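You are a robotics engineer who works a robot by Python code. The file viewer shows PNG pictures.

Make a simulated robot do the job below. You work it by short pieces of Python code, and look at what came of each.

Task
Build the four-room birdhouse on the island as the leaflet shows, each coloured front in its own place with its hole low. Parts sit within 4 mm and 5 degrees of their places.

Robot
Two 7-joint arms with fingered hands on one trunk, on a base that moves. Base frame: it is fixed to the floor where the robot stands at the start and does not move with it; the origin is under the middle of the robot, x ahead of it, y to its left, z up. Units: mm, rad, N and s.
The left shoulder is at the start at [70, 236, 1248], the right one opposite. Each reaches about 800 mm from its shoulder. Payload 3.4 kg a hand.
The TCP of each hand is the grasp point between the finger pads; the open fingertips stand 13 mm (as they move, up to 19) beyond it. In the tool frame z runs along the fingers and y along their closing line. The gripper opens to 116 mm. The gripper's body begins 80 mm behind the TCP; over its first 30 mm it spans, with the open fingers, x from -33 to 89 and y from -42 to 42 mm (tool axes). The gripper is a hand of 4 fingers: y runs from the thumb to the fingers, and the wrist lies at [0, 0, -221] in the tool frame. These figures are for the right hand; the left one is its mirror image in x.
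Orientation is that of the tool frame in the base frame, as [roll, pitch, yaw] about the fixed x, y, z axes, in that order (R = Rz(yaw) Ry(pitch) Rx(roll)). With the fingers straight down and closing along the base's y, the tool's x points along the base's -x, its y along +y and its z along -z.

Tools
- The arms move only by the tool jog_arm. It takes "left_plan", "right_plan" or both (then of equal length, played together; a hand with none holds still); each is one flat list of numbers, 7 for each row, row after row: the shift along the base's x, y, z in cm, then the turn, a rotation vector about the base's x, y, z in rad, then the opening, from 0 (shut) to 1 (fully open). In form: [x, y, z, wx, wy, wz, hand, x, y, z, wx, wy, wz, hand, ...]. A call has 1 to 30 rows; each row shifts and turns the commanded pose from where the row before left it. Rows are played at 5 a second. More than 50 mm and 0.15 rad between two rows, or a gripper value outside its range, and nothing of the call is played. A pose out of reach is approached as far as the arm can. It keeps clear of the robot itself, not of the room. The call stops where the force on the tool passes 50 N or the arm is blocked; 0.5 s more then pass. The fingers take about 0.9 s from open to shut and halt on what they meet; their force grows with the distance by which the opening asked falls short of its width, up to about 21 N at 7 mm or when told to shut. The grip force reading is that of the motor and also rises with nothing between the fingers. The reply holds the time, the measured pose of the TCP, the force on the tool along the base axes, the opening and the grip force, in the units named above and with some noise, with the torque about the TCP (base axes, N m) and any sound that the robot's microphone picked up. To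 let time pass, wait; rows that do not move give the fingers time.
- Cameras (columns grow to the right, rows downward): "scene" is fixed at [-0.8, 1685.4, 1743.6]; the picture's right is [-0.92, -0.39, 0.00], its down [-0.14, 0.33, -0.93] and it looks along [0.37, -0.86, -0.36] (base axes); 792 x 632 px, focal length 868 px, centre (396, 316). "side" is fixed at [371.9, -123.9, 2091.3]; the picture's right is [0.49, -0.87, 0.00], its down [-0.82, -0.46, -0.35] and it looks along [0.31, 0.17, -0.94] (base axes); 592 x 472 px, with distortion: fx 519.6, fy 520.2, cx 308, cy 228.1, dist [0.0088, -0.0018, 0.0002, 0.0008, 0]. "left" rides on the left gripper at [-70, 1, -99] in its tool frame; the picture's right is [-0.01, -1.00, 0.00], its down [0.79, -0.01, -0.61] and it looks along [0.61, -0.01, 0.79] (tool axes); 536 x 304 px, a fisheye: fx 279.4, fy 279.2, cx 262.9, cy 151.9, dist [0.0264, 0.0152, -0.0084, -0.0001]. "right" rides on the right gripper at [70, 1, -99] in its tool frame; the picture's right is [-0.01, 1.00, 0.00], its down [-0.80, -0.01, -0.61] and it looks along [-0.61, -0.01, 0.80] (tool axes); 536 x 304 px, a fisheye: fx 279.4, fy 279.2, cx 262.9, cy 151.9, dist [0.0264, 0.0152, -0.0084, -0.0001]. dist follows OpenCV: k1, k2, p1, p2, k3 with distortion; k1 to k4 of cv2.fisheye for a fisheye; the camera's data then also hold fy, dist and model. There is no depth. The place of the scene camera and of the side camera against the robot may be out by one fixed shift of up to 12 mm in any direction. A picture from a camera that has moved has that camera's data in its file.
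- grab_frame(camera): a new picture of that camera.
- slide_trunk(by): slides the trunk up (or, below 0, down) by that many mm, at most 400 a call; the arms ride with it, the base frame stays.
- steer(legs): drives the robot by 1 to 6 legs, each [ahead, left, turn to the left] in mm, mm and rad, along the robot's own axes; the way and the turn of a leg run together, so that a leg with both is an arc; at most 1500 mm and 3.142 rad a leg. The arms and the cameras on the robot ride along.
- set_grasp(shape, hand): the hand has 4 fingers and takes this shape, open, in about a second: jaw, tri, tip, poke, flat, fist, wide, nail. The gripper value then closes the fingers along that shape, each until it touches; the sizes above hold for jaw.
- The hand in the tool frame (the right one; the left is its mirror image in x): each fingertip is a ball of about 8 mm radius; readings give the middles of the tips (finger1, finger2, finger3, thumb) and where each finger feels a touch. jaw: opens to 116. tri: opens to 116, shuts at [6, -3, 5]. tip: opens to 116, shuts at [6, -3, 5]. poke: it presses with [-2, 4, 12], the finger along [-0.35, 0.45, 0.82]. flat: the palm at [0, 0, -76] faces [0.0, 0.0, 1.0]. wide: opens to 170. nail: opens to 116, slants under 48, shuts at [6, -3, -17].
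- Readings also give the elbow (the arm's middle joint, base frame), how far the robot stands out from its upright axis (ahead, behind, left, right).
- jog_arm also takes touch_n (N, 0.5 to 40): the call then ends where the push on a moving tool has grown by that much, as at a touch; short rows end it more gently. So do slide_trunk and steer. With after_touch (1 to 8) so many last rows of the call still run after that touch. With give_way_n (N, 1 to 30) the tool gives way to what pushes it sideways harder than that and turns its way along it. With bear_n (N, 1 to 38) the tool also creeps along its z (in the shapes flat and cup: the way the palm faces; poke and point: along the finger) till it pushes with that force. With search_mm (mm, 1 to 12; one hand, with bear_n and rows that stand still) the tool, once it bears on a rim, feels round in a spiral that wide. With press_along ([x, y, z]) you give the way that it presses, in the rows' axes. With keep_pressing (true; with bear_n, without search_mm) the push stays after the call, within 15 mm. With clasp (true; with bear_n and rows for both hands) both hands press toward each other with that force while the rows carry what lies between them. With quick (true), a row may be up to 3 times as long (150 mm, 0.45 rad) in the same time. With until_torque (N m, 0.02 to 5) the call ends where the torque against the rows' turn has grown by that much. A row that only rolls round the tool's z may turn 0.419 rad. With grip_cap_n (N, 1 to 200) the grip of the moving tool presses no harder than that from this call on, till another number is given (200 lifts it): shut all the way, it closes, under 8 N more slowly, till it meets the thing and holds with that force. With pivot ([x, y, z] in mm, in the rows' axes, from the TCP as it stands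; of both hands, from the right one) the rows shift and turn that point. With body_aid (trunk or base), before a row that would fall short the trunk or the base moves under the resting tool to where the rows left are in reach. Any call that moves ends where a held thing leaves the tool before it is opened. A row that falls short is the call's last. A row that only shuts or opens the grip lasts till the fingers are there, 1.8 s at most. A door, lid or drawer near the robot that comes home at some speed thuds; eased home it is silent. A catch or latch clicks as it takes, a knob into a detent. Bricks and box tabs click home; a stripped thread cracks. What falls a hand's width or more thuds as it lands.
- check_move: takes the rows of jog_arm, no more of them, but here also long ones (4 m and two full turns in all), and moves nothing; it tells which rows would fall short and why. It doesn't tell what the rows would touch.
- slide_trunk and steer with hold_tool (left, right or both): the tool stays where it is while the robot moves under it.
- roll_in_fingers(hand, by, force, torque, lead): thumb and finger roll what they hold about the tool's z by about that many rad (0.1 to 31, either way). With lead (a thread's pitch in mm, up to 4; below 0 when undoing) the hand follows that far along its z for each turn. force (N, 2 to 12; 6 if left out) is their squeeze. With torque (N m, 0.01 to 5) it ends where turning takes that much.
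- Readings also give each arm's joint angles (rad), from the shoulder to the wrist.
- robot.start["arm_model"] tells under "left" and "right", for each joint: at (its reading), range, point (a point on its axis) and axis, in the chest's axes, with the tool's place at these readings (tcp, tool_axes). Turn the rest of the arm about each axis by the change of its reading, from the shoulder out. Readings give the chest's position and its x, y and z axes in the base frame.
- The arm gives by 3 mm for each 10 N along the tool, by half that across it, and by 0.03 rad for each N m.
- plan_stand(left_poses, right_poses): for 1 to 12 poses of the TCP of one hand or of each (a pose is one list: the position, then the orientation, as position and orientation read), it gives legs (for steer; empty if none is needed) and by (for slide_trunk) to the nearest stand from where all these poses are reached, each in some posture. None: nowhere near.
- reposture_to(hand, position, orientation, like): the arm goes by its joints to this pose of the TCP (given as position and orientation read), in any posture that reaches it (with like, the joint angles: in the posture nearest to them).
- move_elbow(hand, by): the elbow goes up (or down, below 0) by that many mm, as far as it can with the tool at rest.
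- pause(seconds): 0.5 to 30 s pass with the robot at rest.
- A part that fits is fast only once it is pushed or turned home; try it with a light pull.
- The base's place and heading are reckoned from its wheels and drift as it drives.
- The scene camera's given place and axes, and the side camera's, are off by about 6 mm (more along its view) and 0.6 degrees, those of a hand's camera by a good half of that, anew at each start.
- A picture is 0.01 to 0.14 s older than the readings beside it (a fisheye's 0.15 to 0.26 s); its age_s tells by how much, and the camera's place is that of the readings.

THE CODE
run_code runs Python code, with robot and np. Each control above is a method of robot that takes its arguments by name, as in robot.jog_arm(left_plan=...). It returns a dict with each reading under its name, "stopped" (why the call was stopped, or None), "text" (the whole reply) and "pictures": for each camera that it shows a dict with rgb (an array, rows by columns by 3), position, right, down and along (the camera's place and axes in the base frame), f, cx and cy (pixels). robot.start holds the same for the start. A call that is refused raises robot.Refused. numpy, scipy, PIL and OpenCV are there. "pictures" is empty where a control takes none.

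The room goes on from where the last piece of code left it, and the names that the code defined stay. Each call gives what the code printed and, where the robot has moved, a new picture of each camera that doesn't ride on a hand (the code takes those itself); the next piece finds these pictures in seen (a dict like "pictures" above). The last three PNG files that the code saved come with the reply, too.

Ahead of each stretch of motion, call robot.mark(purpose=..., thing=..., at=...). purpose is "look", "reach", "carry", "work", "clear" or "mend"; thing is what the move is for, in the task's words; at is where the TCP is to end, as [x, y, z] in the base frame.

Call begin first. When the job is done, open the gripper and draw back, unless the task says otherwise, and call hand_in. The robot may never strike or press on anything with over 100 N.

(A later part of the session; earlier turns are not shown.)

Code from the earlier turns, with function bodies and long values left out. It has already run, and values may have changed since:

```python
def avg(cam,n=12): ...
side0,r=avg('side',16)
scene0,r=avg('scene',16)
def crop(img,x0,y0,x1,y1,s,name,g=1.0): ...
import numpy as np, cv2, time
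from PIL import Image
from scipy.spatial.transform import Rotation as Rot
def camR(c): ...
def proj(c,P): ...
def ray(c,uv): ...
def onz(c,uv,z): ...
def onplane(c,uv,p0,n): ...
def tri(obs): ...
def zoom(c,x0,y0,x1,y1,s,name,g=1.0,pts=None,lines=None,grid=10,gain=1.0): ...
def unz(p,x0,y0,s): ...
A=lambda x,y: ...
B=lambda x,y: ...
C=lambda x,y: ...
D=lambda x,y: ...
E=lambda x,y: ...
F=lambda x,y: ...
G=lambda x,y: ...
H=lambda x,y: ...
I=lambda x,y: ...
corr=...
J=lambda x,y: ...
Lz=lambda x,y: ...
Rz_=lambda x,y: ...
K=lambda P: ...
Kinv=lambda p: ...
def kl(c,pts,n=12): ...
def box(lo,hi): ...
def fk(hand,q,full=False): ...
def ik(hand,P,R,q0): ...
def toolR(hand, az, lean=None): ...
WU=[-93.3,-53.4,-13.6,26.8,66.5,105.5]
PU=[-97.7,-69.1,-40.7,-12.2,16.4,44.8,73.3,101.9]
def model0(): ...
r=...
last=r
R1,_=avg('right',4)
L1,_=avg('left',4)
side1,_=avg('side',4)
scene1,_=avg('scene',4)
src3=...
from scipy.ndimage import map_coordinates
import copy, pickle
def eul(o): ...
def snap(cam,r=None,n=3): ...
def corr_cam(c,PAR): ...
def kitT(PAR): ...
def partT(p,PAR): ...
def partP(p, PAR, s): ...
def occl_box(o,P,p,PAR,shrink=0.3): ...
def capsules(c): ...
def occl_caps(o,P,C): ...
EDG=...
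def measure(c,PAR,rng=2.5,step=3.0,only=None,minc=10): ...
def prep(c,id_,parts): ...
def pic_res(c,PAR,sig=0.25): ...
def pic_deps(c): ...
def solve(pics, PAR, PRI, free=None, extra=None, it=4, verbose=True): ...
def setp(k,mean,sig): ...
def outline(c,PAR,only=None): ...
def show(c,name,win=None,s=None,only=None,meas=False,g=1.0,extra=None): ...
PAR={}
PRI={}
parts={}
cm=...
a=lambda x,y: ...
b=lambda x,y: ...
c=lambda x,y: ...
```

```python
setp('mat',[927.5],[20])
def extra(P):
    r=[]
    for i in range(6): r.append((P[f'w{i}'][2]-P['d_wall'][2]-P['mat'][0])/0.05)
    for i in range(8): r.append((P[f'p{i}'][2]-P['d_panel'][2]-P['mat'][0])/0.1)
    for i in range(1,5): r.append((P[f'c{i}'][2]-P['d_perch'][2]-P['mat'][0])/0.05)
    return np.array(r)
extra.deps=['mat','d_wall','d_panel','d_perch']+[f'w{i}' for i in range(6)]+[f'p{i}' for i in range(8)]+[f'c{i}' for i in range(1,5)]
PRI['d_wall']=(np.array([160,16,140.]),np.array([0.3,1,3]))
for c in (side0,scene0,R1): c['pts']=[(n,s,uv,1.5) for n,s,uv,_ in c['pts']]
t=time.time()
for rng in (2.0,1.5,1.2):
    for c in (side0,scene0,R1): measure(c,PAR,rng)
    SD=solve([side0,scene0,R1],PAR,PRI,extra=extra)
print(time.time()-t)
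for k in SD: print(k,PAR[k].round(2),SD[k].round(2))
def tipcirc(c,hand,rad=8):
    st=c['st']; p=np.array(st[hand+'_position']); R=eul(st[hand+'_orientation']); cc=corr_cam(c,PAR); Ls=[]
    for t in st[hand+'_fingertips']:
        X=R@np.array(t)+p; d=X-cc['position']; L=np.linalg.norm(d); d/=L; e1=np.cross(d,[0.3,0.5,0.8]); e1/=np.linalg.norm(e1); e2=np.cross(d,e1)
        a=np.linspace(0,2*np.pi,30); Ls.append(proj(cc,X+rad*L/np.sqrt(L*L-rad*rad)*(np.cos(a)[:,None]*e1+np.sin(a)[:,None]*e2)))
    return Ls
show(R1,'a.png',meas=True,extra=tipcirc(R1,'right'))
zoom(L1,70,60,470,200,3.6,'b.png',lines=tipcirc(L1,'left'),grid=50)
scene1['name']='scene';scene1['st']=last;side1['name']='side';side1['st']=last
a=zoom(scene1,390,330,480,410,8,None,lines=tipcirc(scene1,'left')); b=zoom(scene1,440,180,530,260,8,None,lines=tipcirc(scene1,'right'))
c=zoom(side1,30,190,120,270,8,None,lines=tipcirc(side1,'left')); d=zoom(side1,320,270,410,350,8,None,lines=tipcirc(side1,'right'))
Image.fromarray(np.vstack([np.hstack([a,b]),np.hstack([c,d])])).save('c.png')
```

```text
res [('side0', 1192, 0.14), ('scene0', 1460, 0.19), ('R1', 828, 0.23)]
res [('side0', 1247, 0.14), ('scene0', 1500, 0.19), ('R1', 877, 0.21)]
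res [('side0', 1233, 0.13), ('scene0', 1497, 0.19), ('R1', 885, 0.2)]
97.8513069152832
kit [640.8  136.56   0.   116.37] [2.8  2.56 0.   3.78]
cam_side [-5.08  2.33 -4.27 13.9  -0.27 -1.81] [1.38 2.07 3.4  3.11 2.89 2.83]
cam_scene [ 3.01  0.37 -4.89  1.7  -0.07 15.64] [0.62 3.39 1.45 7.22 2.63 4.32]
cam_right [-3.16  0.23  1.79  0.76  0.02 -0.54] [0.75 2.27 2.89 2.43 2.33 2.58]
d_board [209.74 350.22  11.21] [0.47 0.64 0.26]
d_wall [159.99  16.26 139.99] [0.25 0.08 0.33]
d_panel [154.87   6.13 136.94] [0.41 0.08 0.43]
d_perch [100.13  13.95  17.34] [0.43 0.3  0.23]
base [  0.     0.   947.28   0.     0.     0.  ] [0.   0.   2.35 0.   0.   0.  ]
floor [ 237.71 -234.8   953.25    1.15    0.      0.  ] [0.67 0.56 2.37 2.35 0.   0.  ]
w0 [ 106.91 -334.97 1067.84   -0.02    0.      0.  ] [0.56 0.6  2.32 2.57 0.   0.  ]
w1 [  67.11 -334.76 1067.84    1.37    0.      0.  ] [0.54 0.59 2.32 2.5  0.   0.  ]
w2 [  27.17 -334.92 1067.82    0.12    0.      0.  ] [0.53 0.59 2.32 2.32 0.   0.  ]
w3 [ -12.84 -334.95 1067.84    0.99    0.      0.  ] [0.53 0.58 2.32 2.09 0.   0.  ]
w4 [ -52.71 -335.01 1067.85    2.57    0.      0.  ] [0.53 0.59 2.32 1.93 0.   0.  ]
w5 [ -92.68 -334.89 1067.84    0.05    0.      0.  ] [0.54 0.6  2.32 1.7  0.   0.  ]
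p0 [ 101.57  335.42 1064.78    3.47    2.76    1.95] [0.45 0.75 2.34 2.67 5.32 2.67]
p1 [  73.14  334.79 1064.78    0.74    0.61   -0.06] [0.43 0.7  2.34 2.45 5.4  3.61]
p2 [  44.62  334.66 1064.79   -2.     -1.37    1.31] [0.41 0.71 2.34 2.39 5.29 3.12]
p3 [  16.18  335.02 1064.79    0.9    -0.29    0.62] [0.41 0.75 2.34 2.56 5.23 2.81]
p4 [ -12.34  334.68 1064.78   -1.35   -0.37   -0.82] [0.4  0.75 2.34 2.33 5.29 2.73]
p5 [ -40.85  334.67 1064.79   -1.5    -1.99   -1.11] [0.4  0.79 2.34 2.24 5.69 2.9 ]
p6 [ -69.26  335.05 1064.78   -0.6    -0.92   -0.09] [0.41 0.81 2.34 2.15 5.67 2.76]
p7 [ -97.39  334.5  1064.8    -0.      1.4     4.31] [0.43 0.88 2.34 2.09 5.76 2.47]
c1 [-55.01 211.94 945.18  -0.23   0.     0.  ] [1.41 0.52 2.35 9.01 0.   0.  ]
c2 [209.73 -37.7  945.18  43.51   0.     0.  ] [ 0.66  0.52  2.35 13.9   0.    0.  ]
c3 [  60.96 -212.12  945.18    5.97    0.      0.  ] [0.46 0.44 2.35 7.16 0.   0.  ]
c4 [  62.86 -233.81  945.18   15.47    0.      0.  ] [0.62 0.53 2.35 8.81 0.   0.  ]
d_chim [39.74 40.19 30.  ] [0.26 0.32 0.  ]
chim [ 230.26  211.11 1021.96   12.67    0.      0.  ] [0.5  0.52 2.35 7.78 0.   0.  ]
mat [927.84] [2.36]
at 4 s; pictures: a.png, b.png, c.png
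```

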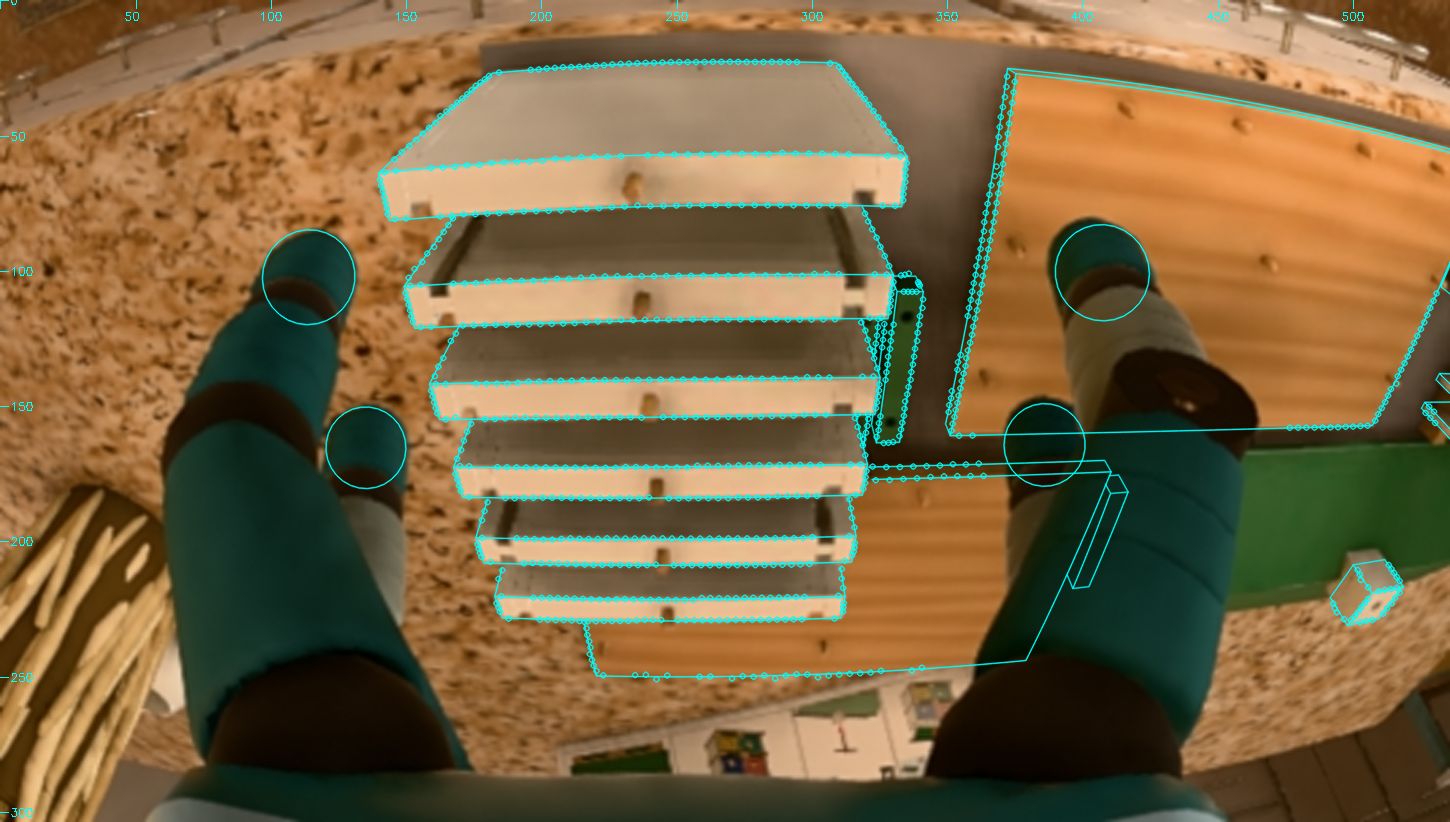

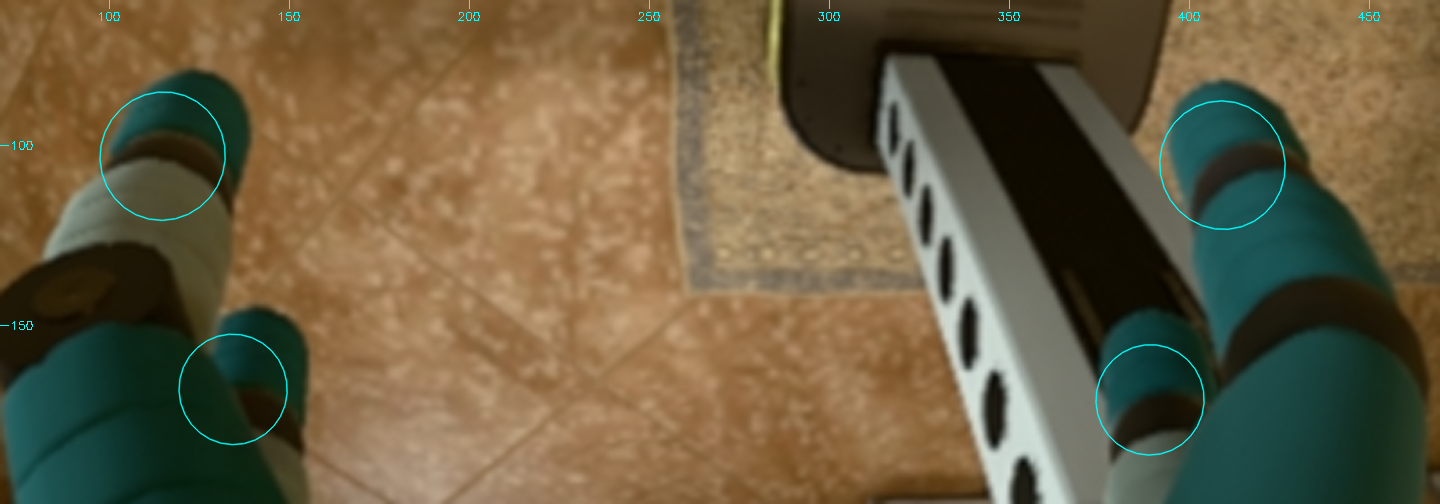

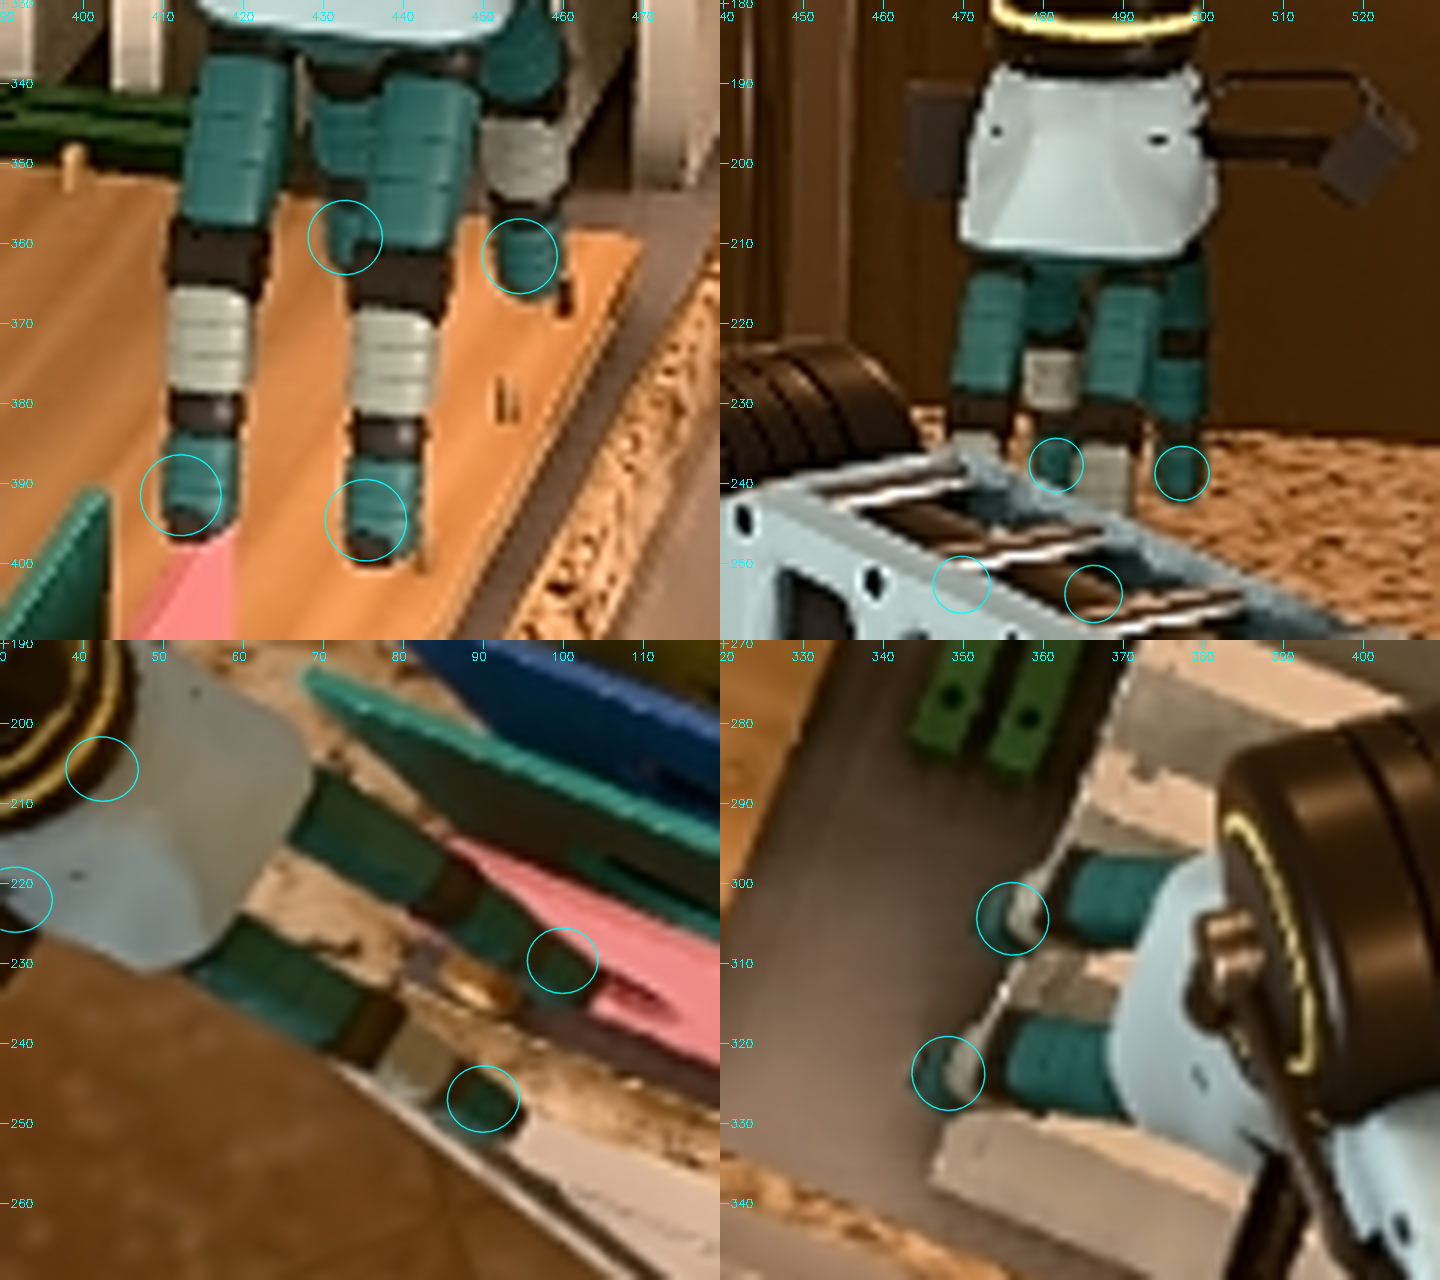

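```python
src4=r'''
from scipy.spatial.transform import Slerp
def KW(p):
    R,t=kitT(PAR); return R@np.array(p,float)+t
def WK(P):
    R,t=kitT(PAR); return (np.array(P,float)-t)@R
def KR(hand,az_deg,lean=None):
    return kitT(PAR)[0]@toolR(hand,np.radians(az_deg),lean)
OPEN={'left':1.0,'right':1.0}
def pose(hand,r=None):
    r=r or last; return np.array(r[hand+'_position'],float),eul(r[hand+'_orientation'])
def dense(p0,R0,g0,wps,blend=25):
    # wps: list of (world pos, R or None, opening or None); returns dense samples with rounded corners
    P=[np.array(p0,float)];Rs=[R0];Gs=[g0]
    for w in wps:
        P.append(np.array(w[0],float)); Rs.append(Rs[-1] if len(w)<2 or w[1] is None else w[1]); Gs.append(Gs[-1] if len(w)<3 or w[2] is None else w[2])
    n=len(P)-1; ts=np.linspace(0,n,200*n+1); P=np.array(P)
    pos=np.stack([np.interp(ts,range(n+1),P[:,i]) for i in range(3)],1)
    for k in range(1,n):
        la=np.linalg.norm(P[k]-P[k-1]); lb=np.linalg.norm(P[k+1]-P[k])
        if la<1e-6 or lb<1e-6: continue
        bl=blend[k-1] if hasattr(blend,'__len__') else blend
        fa=min(0.5,bl/la); fb=min(0.5,bl/lb); A_=P[k]+(P[k-1]-P[k])*fa; B_=P[k]+(P[k+1]-P[k])*fb
        m=(ts>k-fa)&(ts<k+fb); s=np.where(ts[m]<k,0.5*(ts[m]-(k-fa))/max(fa,1e-9),0.5+0.5*(ts[m]-k)/max(fb,1e-9))[:,None]
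        pos[m]=(1-s)**2*A_+2*s*(1-s)*P[k]+s*s*B_
    rot=Slerp(range(n+1),Rot.from_matrix(np.array(Rs)))(ts); g=np.interp(ts,range(n+1),Gs)
    return pos,rot,g
def costs(D,v,w):
    pos,rot,g=D
    c=np.maximum.reduce([np.linalg.norm(np.diff(pos,axis=0),axis=1)/v,(rot[1:]*rot[:-1].inv()).magnitude()/w,np.abs(np.diff(g))/0.25])+1e-9
    return np.r_[0,np.cumsum(c)]
def ease(n):
    sp=np.ones(n)
    if n>=5: sp[0]=0.5; sp[-2:]=[0.7,0.3]
    elif n>=3: sp[0]=0.7; sp[-1]=0.5
    return np.r_[0,np.cumsum(sp)]/sp.sum(),sp.sum()
def nrows(c):
    n=1
    while ease(n)[1]<c-1e-6: n+=1
    return n
def rows_from(D,cum,n):
    pos,rot,g=D; e=ease(n)[0]*cum[-1]; f=np.interp(e,cum,np.arange(len(cum)))
    pp=np.stack([np.interp(f,np.arange(len(cum)),pos[:,i]) for i in range(3)],1); rr=Slerp(np.arange(len(cum)),rot)(np.clip(f,0,len(cum)-1)); gg=np.interp(f,np.arange(len(cum)),g)
    return np.hstack([np.diff(pp,axis=0)/10,(rr[1:]*rr[:-1].inv()).as_rotvec(),np.clip(gg[1:,None],0,1)])
def mkplan(v=42,w=0.14,blend=25,n=None,start=None,**hw):
    Ds={h:dense(*((start or {}).get(h) or pose(h)),OPEN[h],wps,blend) for h,wps in hw.items()}; cs={h:costs(D,v,w) for h,D in Ds.items()}
    n=max(n or 1,max(nrows(c[-1]) for c in cs.values()))
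    return {h:rows_from(Ds[h],cs[h],n) for h in Ds}
LOG=[]
def report(r,hands):
    print('t',r['clock'],'stopped',r['stopped'])
    for h in hands:
        p,R=pose(h,r); Rk_=kitT(PAR)[0]; Rl=Rk_.T@R; cam=Rl[:,0]*(1 if h=='right' else -1)
        print(h,'kit',WK(p).round(2),'az %.2f'%np.degrees(np.arctan2(cam[1],cam[0])),'z-axis',Rl[:,2].round(4).tolist(),'F',(np.array(r.get(h+'_mean force',r[h+'_force']))@Rk_).round(1),'T',(np.array(r[h+'_wrist_torque'])@Rk_).round(2),'w',r[h+'_gripper_width'],'gf',r[h+'_grip_force'],'q',r[h+'_joint angles'])
    known=('clock','left_','right_','trunk travel','robot x','stands out','chest ')
    for l in r['text'].split('\n'):
        if not l.startswith(known) or (any(l.startswith(h+'_') for h in hands) and ('touch' in l or 'feel' in l or 'fingertips' in l)): print('  |',l)
def jog(rows,quiet=False,**kw):
    global last
    args={h+'_plan':[round(float(x),5) for x in np.array(R_).ravel()] for h,R_ in rows.items()}
    r=robot.jog_arm(**args,**kw); last=r; LOG.append((rows,kw,r['text']))
    for h,R_ in rows.items(): OPEN[h]=float(np.array(R_)[-1][6])
    if not quiet: report(r,list(rows))
    return r
def check(rows):
    r=robot.check_move(**{h+'_plan':[round(float(x),5) for x in np.array(R_).ravel()] for h,R_ in rows.items()}); return r['text']
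def mark(purpose,thing,pk): robot.mark(purpose=purpose,thing=thing,at=[round(float(x),1) for x in KW(pk)])
def kprint(hand,r=None): report(r or last,[hand])
def still(hand,n,g=None): return np.array([[0,0,0,0,0,0,OPEN[hand] if g is None else g]]*n,float)
def krow(hand,d,g=None,rv=(0,0,0)):
    R=kitT(PAR)[0]; return np.r_[R@np.array(d,float)/10,R@np.array(rv,float),OPEN[hand] if g is None else g]
'''
open('lib4.py','w').write(src4); exec(src4)
pre=[-92.7,-334.9,1105]
rows=mkplan(right=[(KW(pre),KR('right',-90),24/116)])
print(len(rows['right']),check(rows))
mark('reach','first side wall',pre)
r=jog(rows)
R2=snap('right'); side2=snap('side'); scene2=snap('scene')
prep(R2,'R2',parts); show(R2,'a.png',extra=tipcirc(R2,'right'))
zoom(scene2,420,170,540,320,8,'b.png',lines=tipcirc(scene2,'right'))
```

```text
13 every row is in reach
right fingertips at the last pose, as now bent (base frame): [[523.0, -233.0, 1099.0], [519.0, -196.0, 1099.0], [650.0, -180.0, 1099.0], [654.0, -218.0, 1099.0]]
t 8.2 stopped None
right kit [ -94.52 -334.85 1104.2 ] az -90.20 z-axis [-0.0006, 0.005, -1.0] F [-0.3  0.   0.6] T [ 0.04 -0.    0.02] w 23.1 gf 0.1 q [0.674, 1.833, -0.461, 2.316, -1.264, 1.595, 0.606]
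  | right_fingertips: [[19.3, 19.2, 5.0], [-18.9, 19.5, 4.9], [-18.6, -19.0, 5.1], [19.6, -19.9, 4.7]]
  | right joints allow a turn about the tool's z of: [2.793, -3.491]
at 8 s; pictures: scene, side, a.png, b.png
```

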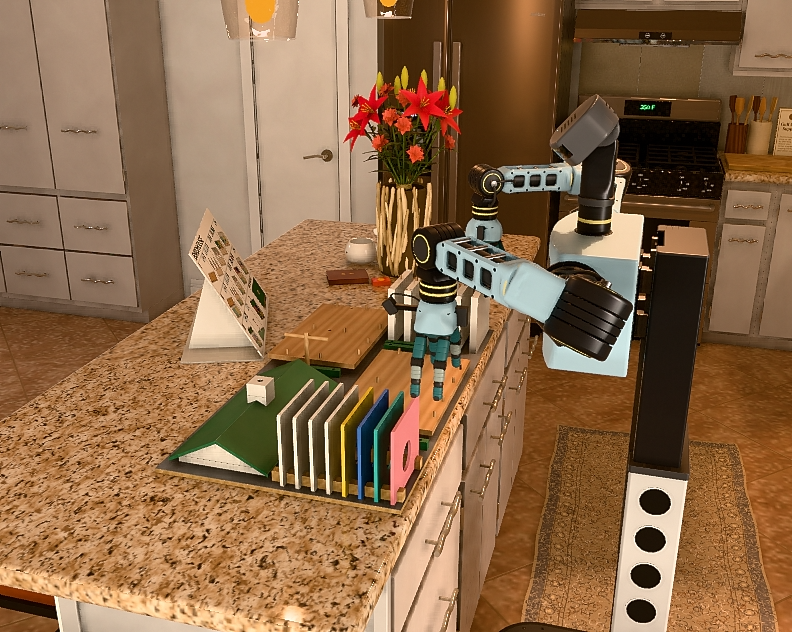

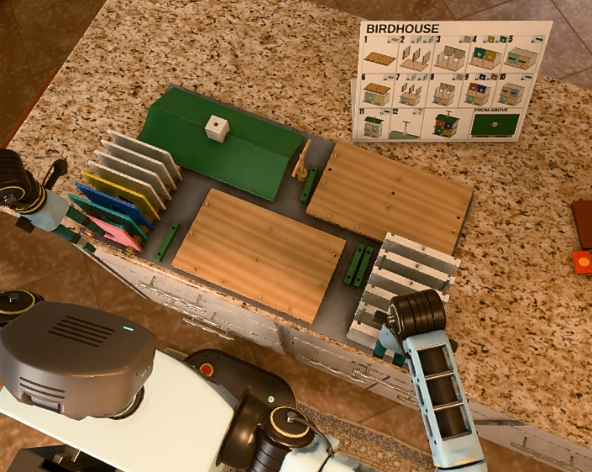

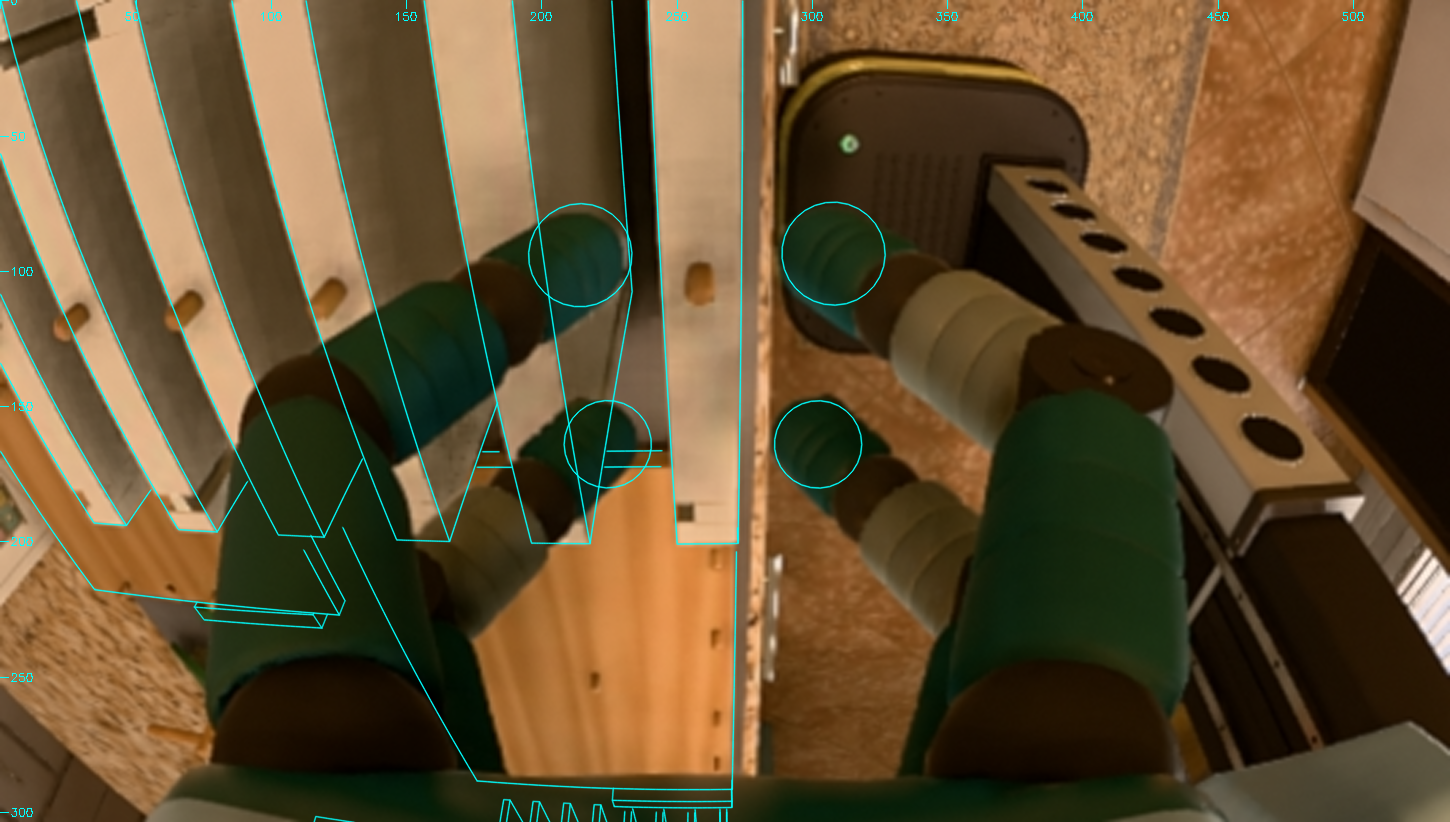

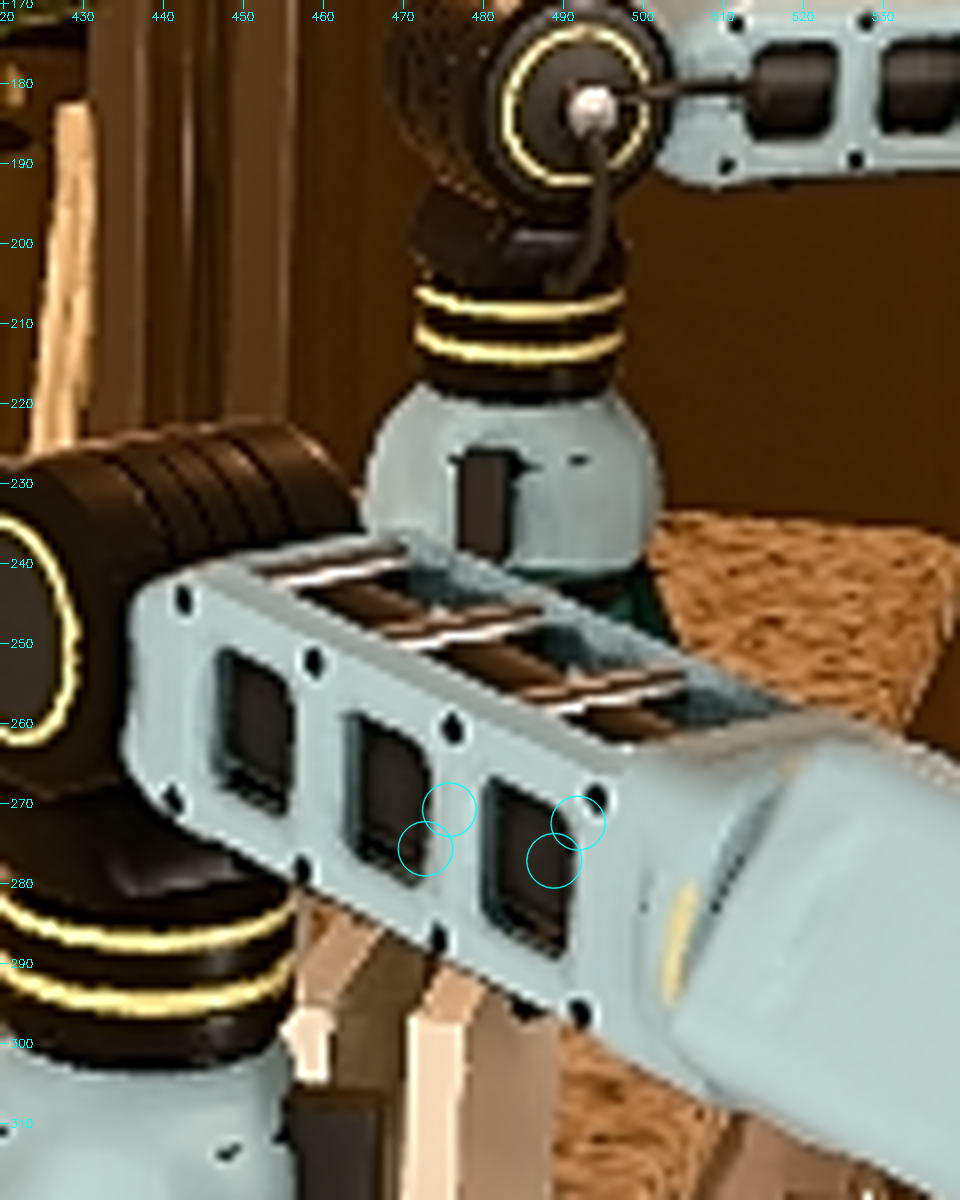

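```python
def totool(c,hand,uv,x):
    st=c['st']; p,R=pose(hand,st); cc=corr_cam(c,PAR)
    return (onplane(cc,uv,p+R[:,0]*x,R[:,0])-p)@R
s=1450/536; u=lambda x,y:unz((x,y),0,0,s)
print('thumb outer',totool(R2,'right',[u(575,212),u(520,232),u(470,262),u(420,282),u(370,308),u(315,350),u(262,385),u(240,430),u(218,560)],19))
print('thumb inner',totool(R2,'right',[u(623,260),u(600,305),u(545,340),u(505,380),u(400,460),u(412,560)],19))
print('thumb joints',totool(R2,'right',[u(580,255),u(495,312),u(320,420),u(335,720)],19))
print('finger joints',totool(R2,'right',[u(830,255),u(910,310),u(1085,410),u(1055,720)],19))
print('finger outer',totool(R2,'right',[u(840,207),u(900,235),u(940,258),u(1000,280),u(1070,320),u(1150,350),u(1173,390),u(1188,600)],19))
setp('pic_R2',[0]*6,[1,1,1,.3,.3,.3]); setp('pic_R1',[0]*6,[1,1,1,.3,.3,.3])
# freeze the clean dimensions
setp('d_wall',[160,16.1,140],[0,0,0]); setp('d_panel',[155,6,137],[0,0,0]); setp('d_board',[210,350,11],[0,0,1]); setp('d_perch',[100,14,17.3],[0,0,1])
for rng in (2.5,1.5):
    measure(R2,PAR,rng)
    SD=solve([side0,scene0,R1,R2],PAR,PRI,extra=extra,it=2)
for k in SD:
    if k[0] not in 'p' or k.startswith('pic'): print(k,PAR[k].round(2),SD[k].round(2))
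show(R2,'a.png',meas=True,extra=tipcirc(R2,'right'))
```

```text
thumb outer [[ 19.    -23.725  23.932]
 [ 19.    -32.02   15.936]
 [ 19.    -37.876   4.93 ]
 [ 19.    -44.371  -1.27 ]
 [ 19.    -49.932  -8.846]
 [ 19.    -54.14  -19.997]
 [ 19.    -58.702 -28.134]
 [ 19.    -57.029 -37.609]
 [ 19.    -48.79  -58.365]]
thumb inner [[ 19.    -13.102   3.658]
 [ 19.    -14.914 -10.384]
 [ 19.    -21.017 -19.257]
 [ 19.    -24.359 -28.141]
 [ 19.    -33.073 -42.809]
 [ 19.    -27.318 -56.889]]
thumb joints [[ 19.    -20.107   5.88 ]
 [ 19.    -29.612 -11.546]
 [ 19.    -46.173 -35.716]
 [ 19.    -29.292 -74.205]]
finger joints [[ 19.     18.749   4.969]
 [ 19.     27.601 -12.124]
 [ 19.     44.466 -35.017]
 [ 19.     26.693 -74.235]]
finger outer [[ 19.     23.359  25.083]
 [ 19.     31.729  13.191]
 [ 19.     36.405   4.673]
 [ 19.     44.206  -2.376]
 [ 19.     51.215 -14.002]
 [ 19.     60.854 -21.541]
 [ 19.     59.517 -30.969]
 [ 19.     44.09  -63.895]]
res [('side0', 1233, 0.14), ('scene0', 1497, 0.19), ('R1', 885, 0.2), ('R2', 345, 0.15)]
res [('side0', 1233, 0.14), ('scene0', 1497, 0.19), ('R1', 885, 0.2), ('R2', 338, 0.15)]
kit [640.98 136.48   0.   116.23] [1.24 0.46 0.   3.72]
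cam_side [-4.21  2.78 -4.11 13.52  0.68 -1.74] [1.22 1.89 3.36 1.84 1.71 2.22]
cam_scene [ 2.93  0.41 -4.5   1.65 -0.47 15.61] [0.44 3.35 1.4  6.98 2.32 1.66]
cam_right [-3.55  0.7   2.03  0.78 -0.12 -0.57] [0.98 2.27 2.88 0.45 1.41 1.83]
d_board [210.   350.    11.23] [0.   0.   0.24]
d_perch [100.    14.    17.36] [0.   0.   0.18]
base [  0.     0.   947.41   0.     0.     0.  ] [0.   0.   2.29 0.   0.   0.  ]
floor [ 237.68 -234.86  953.45    0.46    0.      0.  ] [0.43 0.39 2.3  2.27 0.   0.  ]
w0 [ 106.74 -334.95 1068.01   -0.02    0.      0.  ] [0.44 0.26 2.28 2.33 0.   0.  ]
w1 [  66.91 -334.7  1068.02    1.17    0.      0.  ] [0.44 0.24 2.28 2.12 0.   0.  ]
w2 [  26.97 -334.85 1068.      0.14    0.      0.  ] [0.44 0.23 2.28 1.97 0.   0.  ]
w3 [ -13.   -334.87 1068.02    1.07    0.      0.  ] [0.44 0.22 2.28 1.79 0.   0.  ]
w4 [ -52.93 -334.9  1068.02    1.31    0.      0.  ] [0.44 0.23 2.28 1.67 0.   0.  ]
w5 [ -92.89 -334.78 1068.02    0.6     0.      0.  ] [0.43 0.24 2.28 1.46 0.   0.  ]
c1 [-54.95 211.86 945.38  -0.63   0.     0.  ] [1.4  0.35 2.29 8.45 0.   0.  ]
c2 [209.68 -37.79 945.38  44.18   0.     0.  ] [ 0.52  0.49  2.29 13.75  0.    0.  ]
c3 [  60.84 -212.07  945.38    5.8     0.      0.  ] [0.37 0.27 2.29 7.02 0.   0.  ]
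c4 [  62.87 -233.78  945.37   15.19    0.      0.  ] [0.53 0.34 2.29 8.8  0.   0.  ]
d_chim [39.75 40.17 30.  ] [0.25 0.32 0.  ]
chim [ 230.18  211.02 1022.24   12.45    0.      0.  ] [0.32 0.37 2.3  7.77 0.   0.  ]
mat [928.01] [2.28]
pic_R2 [-0.08  0.72  0.   -0.   -0.08  0.1 ] [0.88 0.8  0.78 0.3  0.28 0.26]
pic_R1 [-0.06 -0.69  0.08  0.01  0.07 -0.1 ] [0.87 0.8  0.78 0.3  0.28 0.26]
at 8 s; pictures: a.png
```

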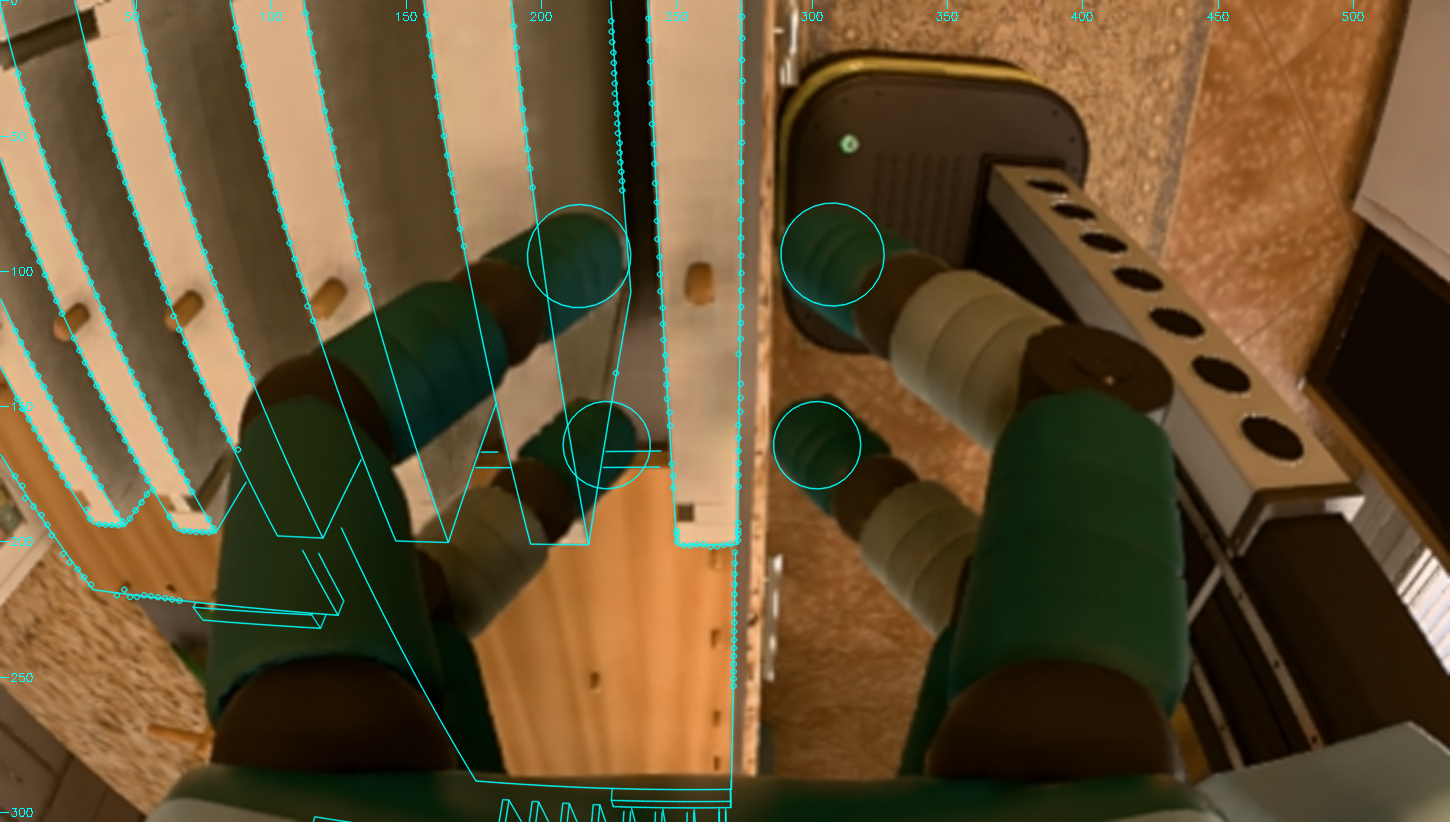

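```python
tp=[-92.9,-334.8,1080]
rows=mkplan(v=12,right=[(KW(tp),KR('right',-90),20.5/116)])
rows['right']=np.vstack([rows['right'],still('right',1,20.5/116)])
mark('reach','first side wall',[-92.9,-334.8,1064])
r=jog(rows)
print(r['right_elbow'],r['chest position'],r['chest axes'])
R3=snap('right'); prep(R3,'R3',parts); show(R3,'a.png',extra=tipcirc(R3,'right'))
```

```text
t 9.3 stopped None
right kit [ -92.14 -334.86 1080.8 ] az -89.68 z-axis [-0.0016, -0.004, -1.0] F [ 0.9 -0.2  0.5] T [ 0.02 -0.    0.04] w 19.2 gf 0.0 q [0.642, 1.836, -0.518, 2.337, -1.325, 1.529, 0.606]
  | right_fingertips: [[19.5, 18.3, 4.9], [-18.0, 17.8, 4.7], [-18.7, -17.7, 4.7], [19.0, -17.2, 4.9]]
  | right joints allow a turn about the tool's z of: [2.443, -3.491]
[342.1, -386.5, 1308.7] [230.4, 107.1, 1248.1] [[0.9935, 0.1137, -0.0009], [-0.1137, 0.9935, 0.0001], [0.0009, 0.0, 1.0]]
at 9 s; pictures: scene, side, a.png
```

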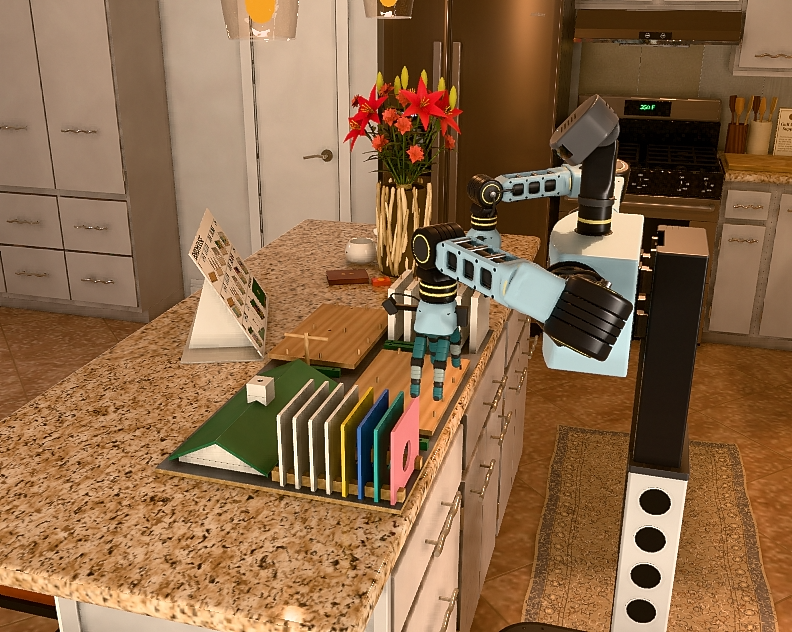

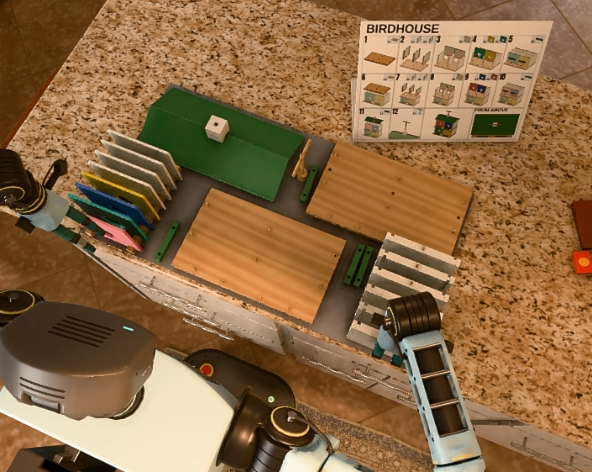

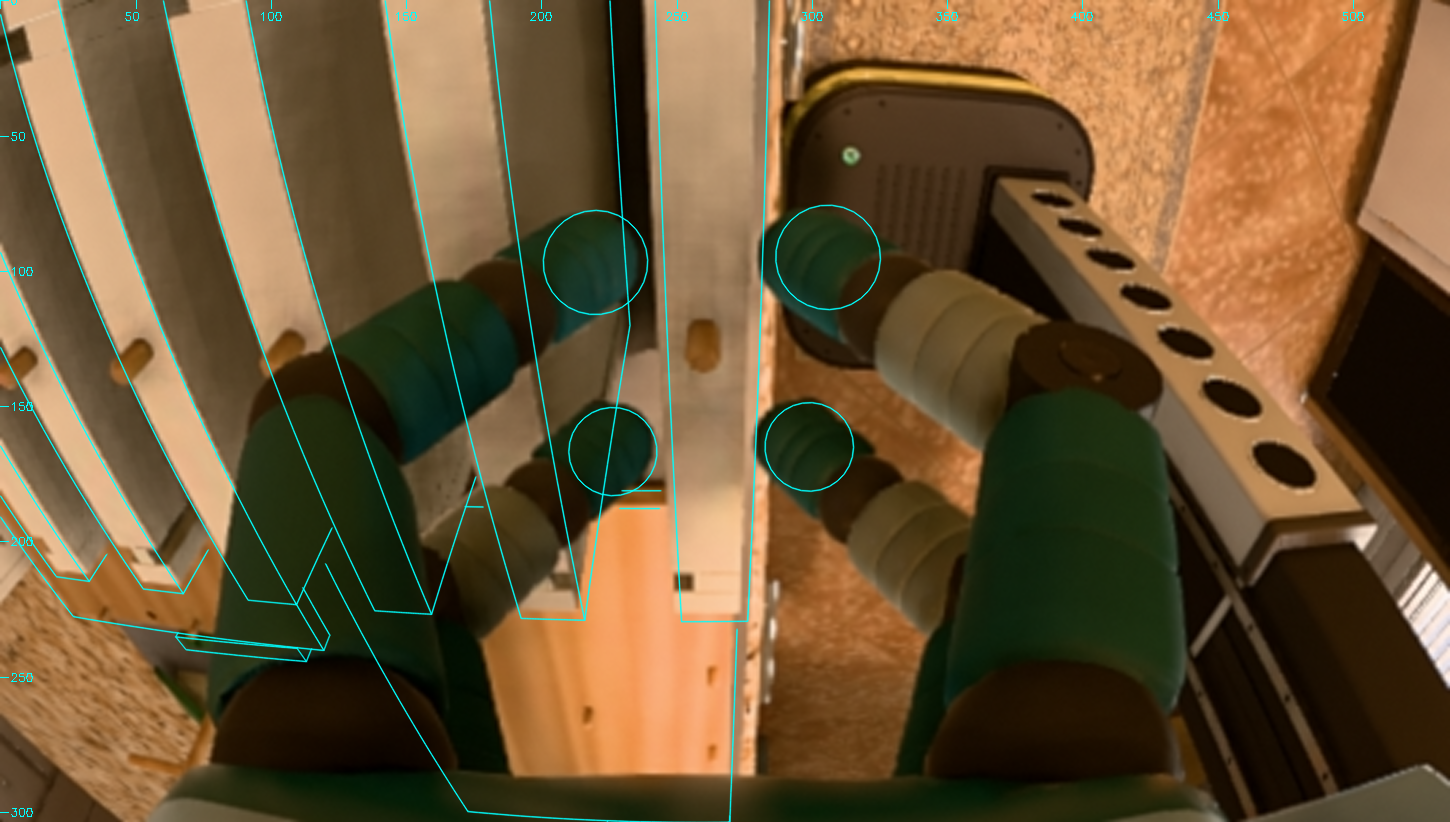

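```python
def rest(t=0.5,hands=('right',)):
    global last
    last=robot.pause(seconds=t); report(last,hands); return last
print(R3['age_s'])
rest()
R3b=snap('right'); prep(R3b,'R3b',parts); show(R3b,'a.png',extra=tipcirc(R3b,'right'))
print(np.abs(R3b['flt']-R3['flt']).mean())
```

```text
0.214
t 9.8 stopped None
right kit [ -92.05 -334.97 1080.8 ] az -89.68 z-axis [-0.0016, -0.004, -1.0] F [0.2 0.1 0.1] T [0.   0.01 0.  ] w 19.1 gf 0.2 q [0.642, 1.836, -0.518, 2.337, -1.325, 1.527, 0.606]
  | right_fingertips: [[19.5, 18.3, 4.9], [-18.0, 17.8, 4.7], [-18.7, -17.7, 4.7], [19.0, -17.2, 4.9]]
5.0921235
at 10 s; pictures: scene, side, a.png
```

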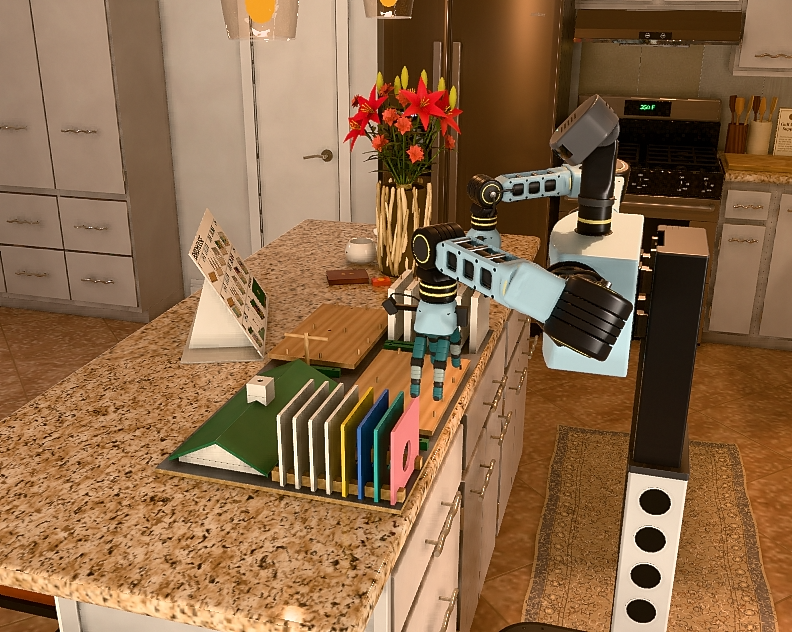

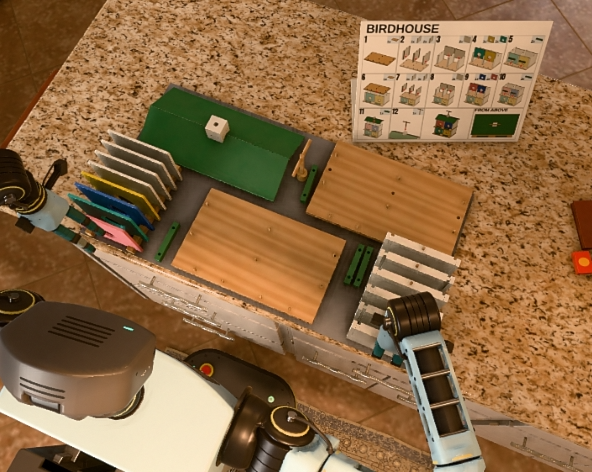

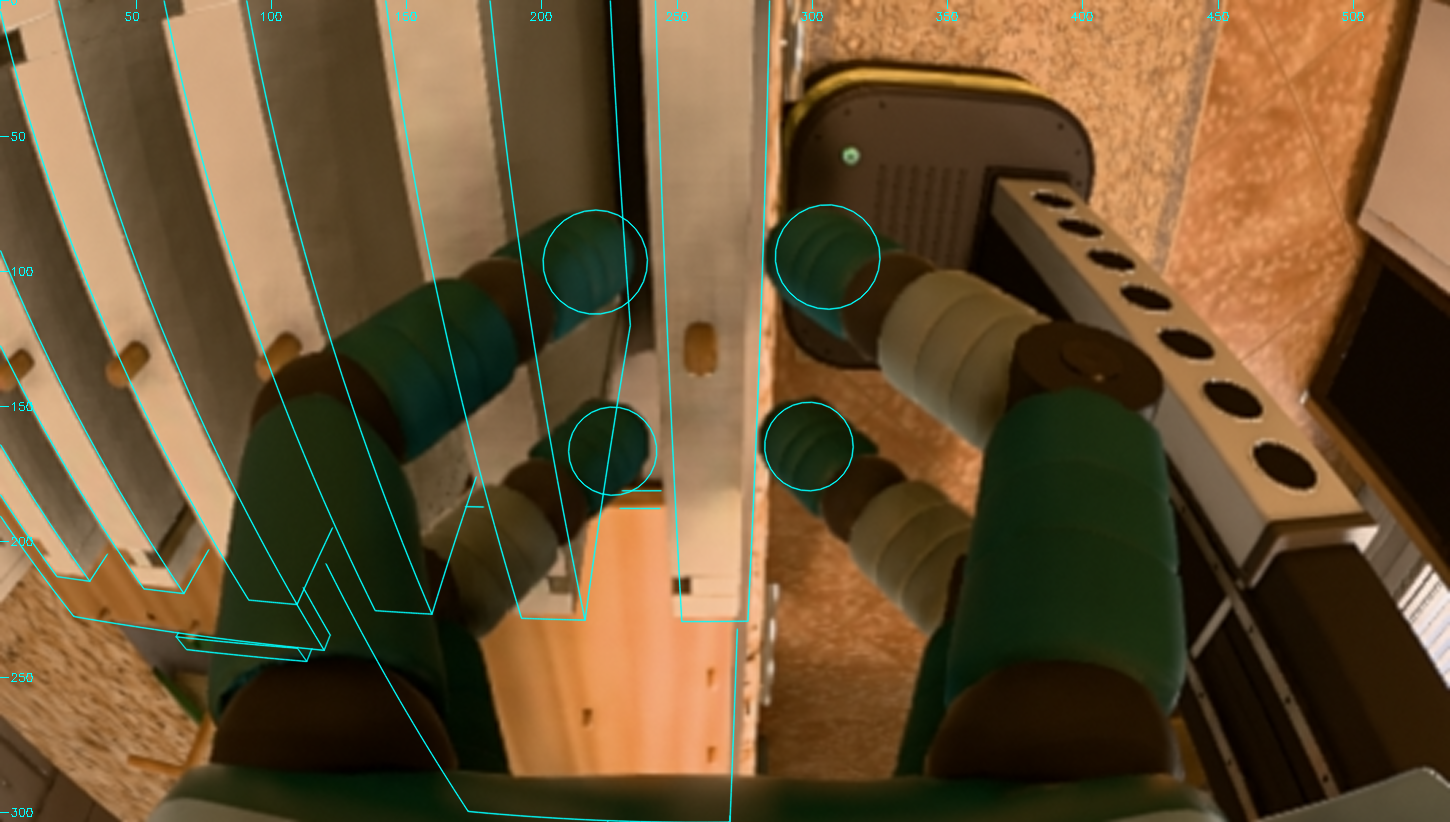

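```python
setp('pic_R2',[0]*6,[15,15,15,4,4,4])
def fitpic(c,rngs=(6,4,2.5,1.5),sig=(15,15,15,4,4,4),only=None,init=None):
    setp('pic_'+c['id'],[0]*6,sig)
    if init is not None: PAR['pic_'+c['id']][:]=init
    for rng in rngs:
        measure(c,PAR,rng,only=only); solve.plain=rng>3; SD=solve([c],PAR,PRI,free={'pic_'+c['id']},it=3,verbose=rng==rngs[-1]); solve.plain=0
    print(c['id'],PAR['pic_'+c['id']].round(2),SD['pic_'+c['id']].round(2))
fitpic(R3b)
show(R3b,'a.png',meas=True,extra=tipcirc(R3b,'right'))
PRI['pic_R3b']=(np.zeros(6),np.array([1.5,1.5,1.5,.5,.5,.5])); PRI['pic_R1']=(np.zeros(6),np.array([1.5,1.5,1.5,.5,.5,.5]))
SD=solve([side0,scene0,R1,R2,R3b],PAR,PRI,extra=extra,it=4)
for k in ['kit','cam_right','mat','w5','pic_R1','pic_R2','pic_R3b']: print(k,PAR[k].round(2),SD[k].round(2))
kprint('right')
show(R3b,'b.png',extra=tipcirc(R3b,'right'))
```

```text
res [('R3b', 259, 0.17)]
R3b [ 1.6  -0.92  0.82  2.31  1.44 -0.43] [0.94 0.67 0.58 0.09 0.26 0.2 ]
res [('side0', 1233, 0.14), ('scene0', 1497, 0.19), ('R1', 885, 0.2), ('R2', 338, 0.13), ('R3b', 259, 0.15)]
kit [641.93 137.44   0.   116.46] [1.3  0.6  0.   3.73]
cam_right [-2.85  0.5   1.79  1.55  1.05  0.25] [1.22 2.35 2.94 0.59 1.43 1.85]
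mat [927.38] [2.29]
w5 [ -92.65 -334.8  1067.4     1.04    0.      0.  ] [0.4  0.22 2.29 1.38 0.   0.  ]
pic_R1 [-0.25 -0.17 -0.07  0.02 -0.25  0.38] [1.19 1.12 1.1  0.5  0.45 0.42]
pic_R2 [-1.62  1.94 -0.17 -2.27 -1.17  0.14] [1.71 1.31 1.25 0.51 0.56 0.48]
pic_R3b [ 0.01  0.19  0.23  0.08  0.31 -0.37] [1.2  1.13 1.1  0.49 0.45 0.42]
t 9.8 stopped None
right kit [ -93.18 -335.79 1080.8 ] az -89.69 z-axis [-0.0016, -0.004, -1.0] F [0.2 0.1 0.1] T [0.   0.01 0.  ] w 19.1 gf 0.2 q [0.642, 1.836, -0.518, 2.337, -1.325, 1.527, 0.606]
  | right_fingertips: [[19.5, 18.3, 4.9], [-18.0, 17.8, 4.7], [-18.7, -17.7, 4.7], [19.0, -17.2, 4.9]]
at 10 s; pictures: a.png, b.png
```

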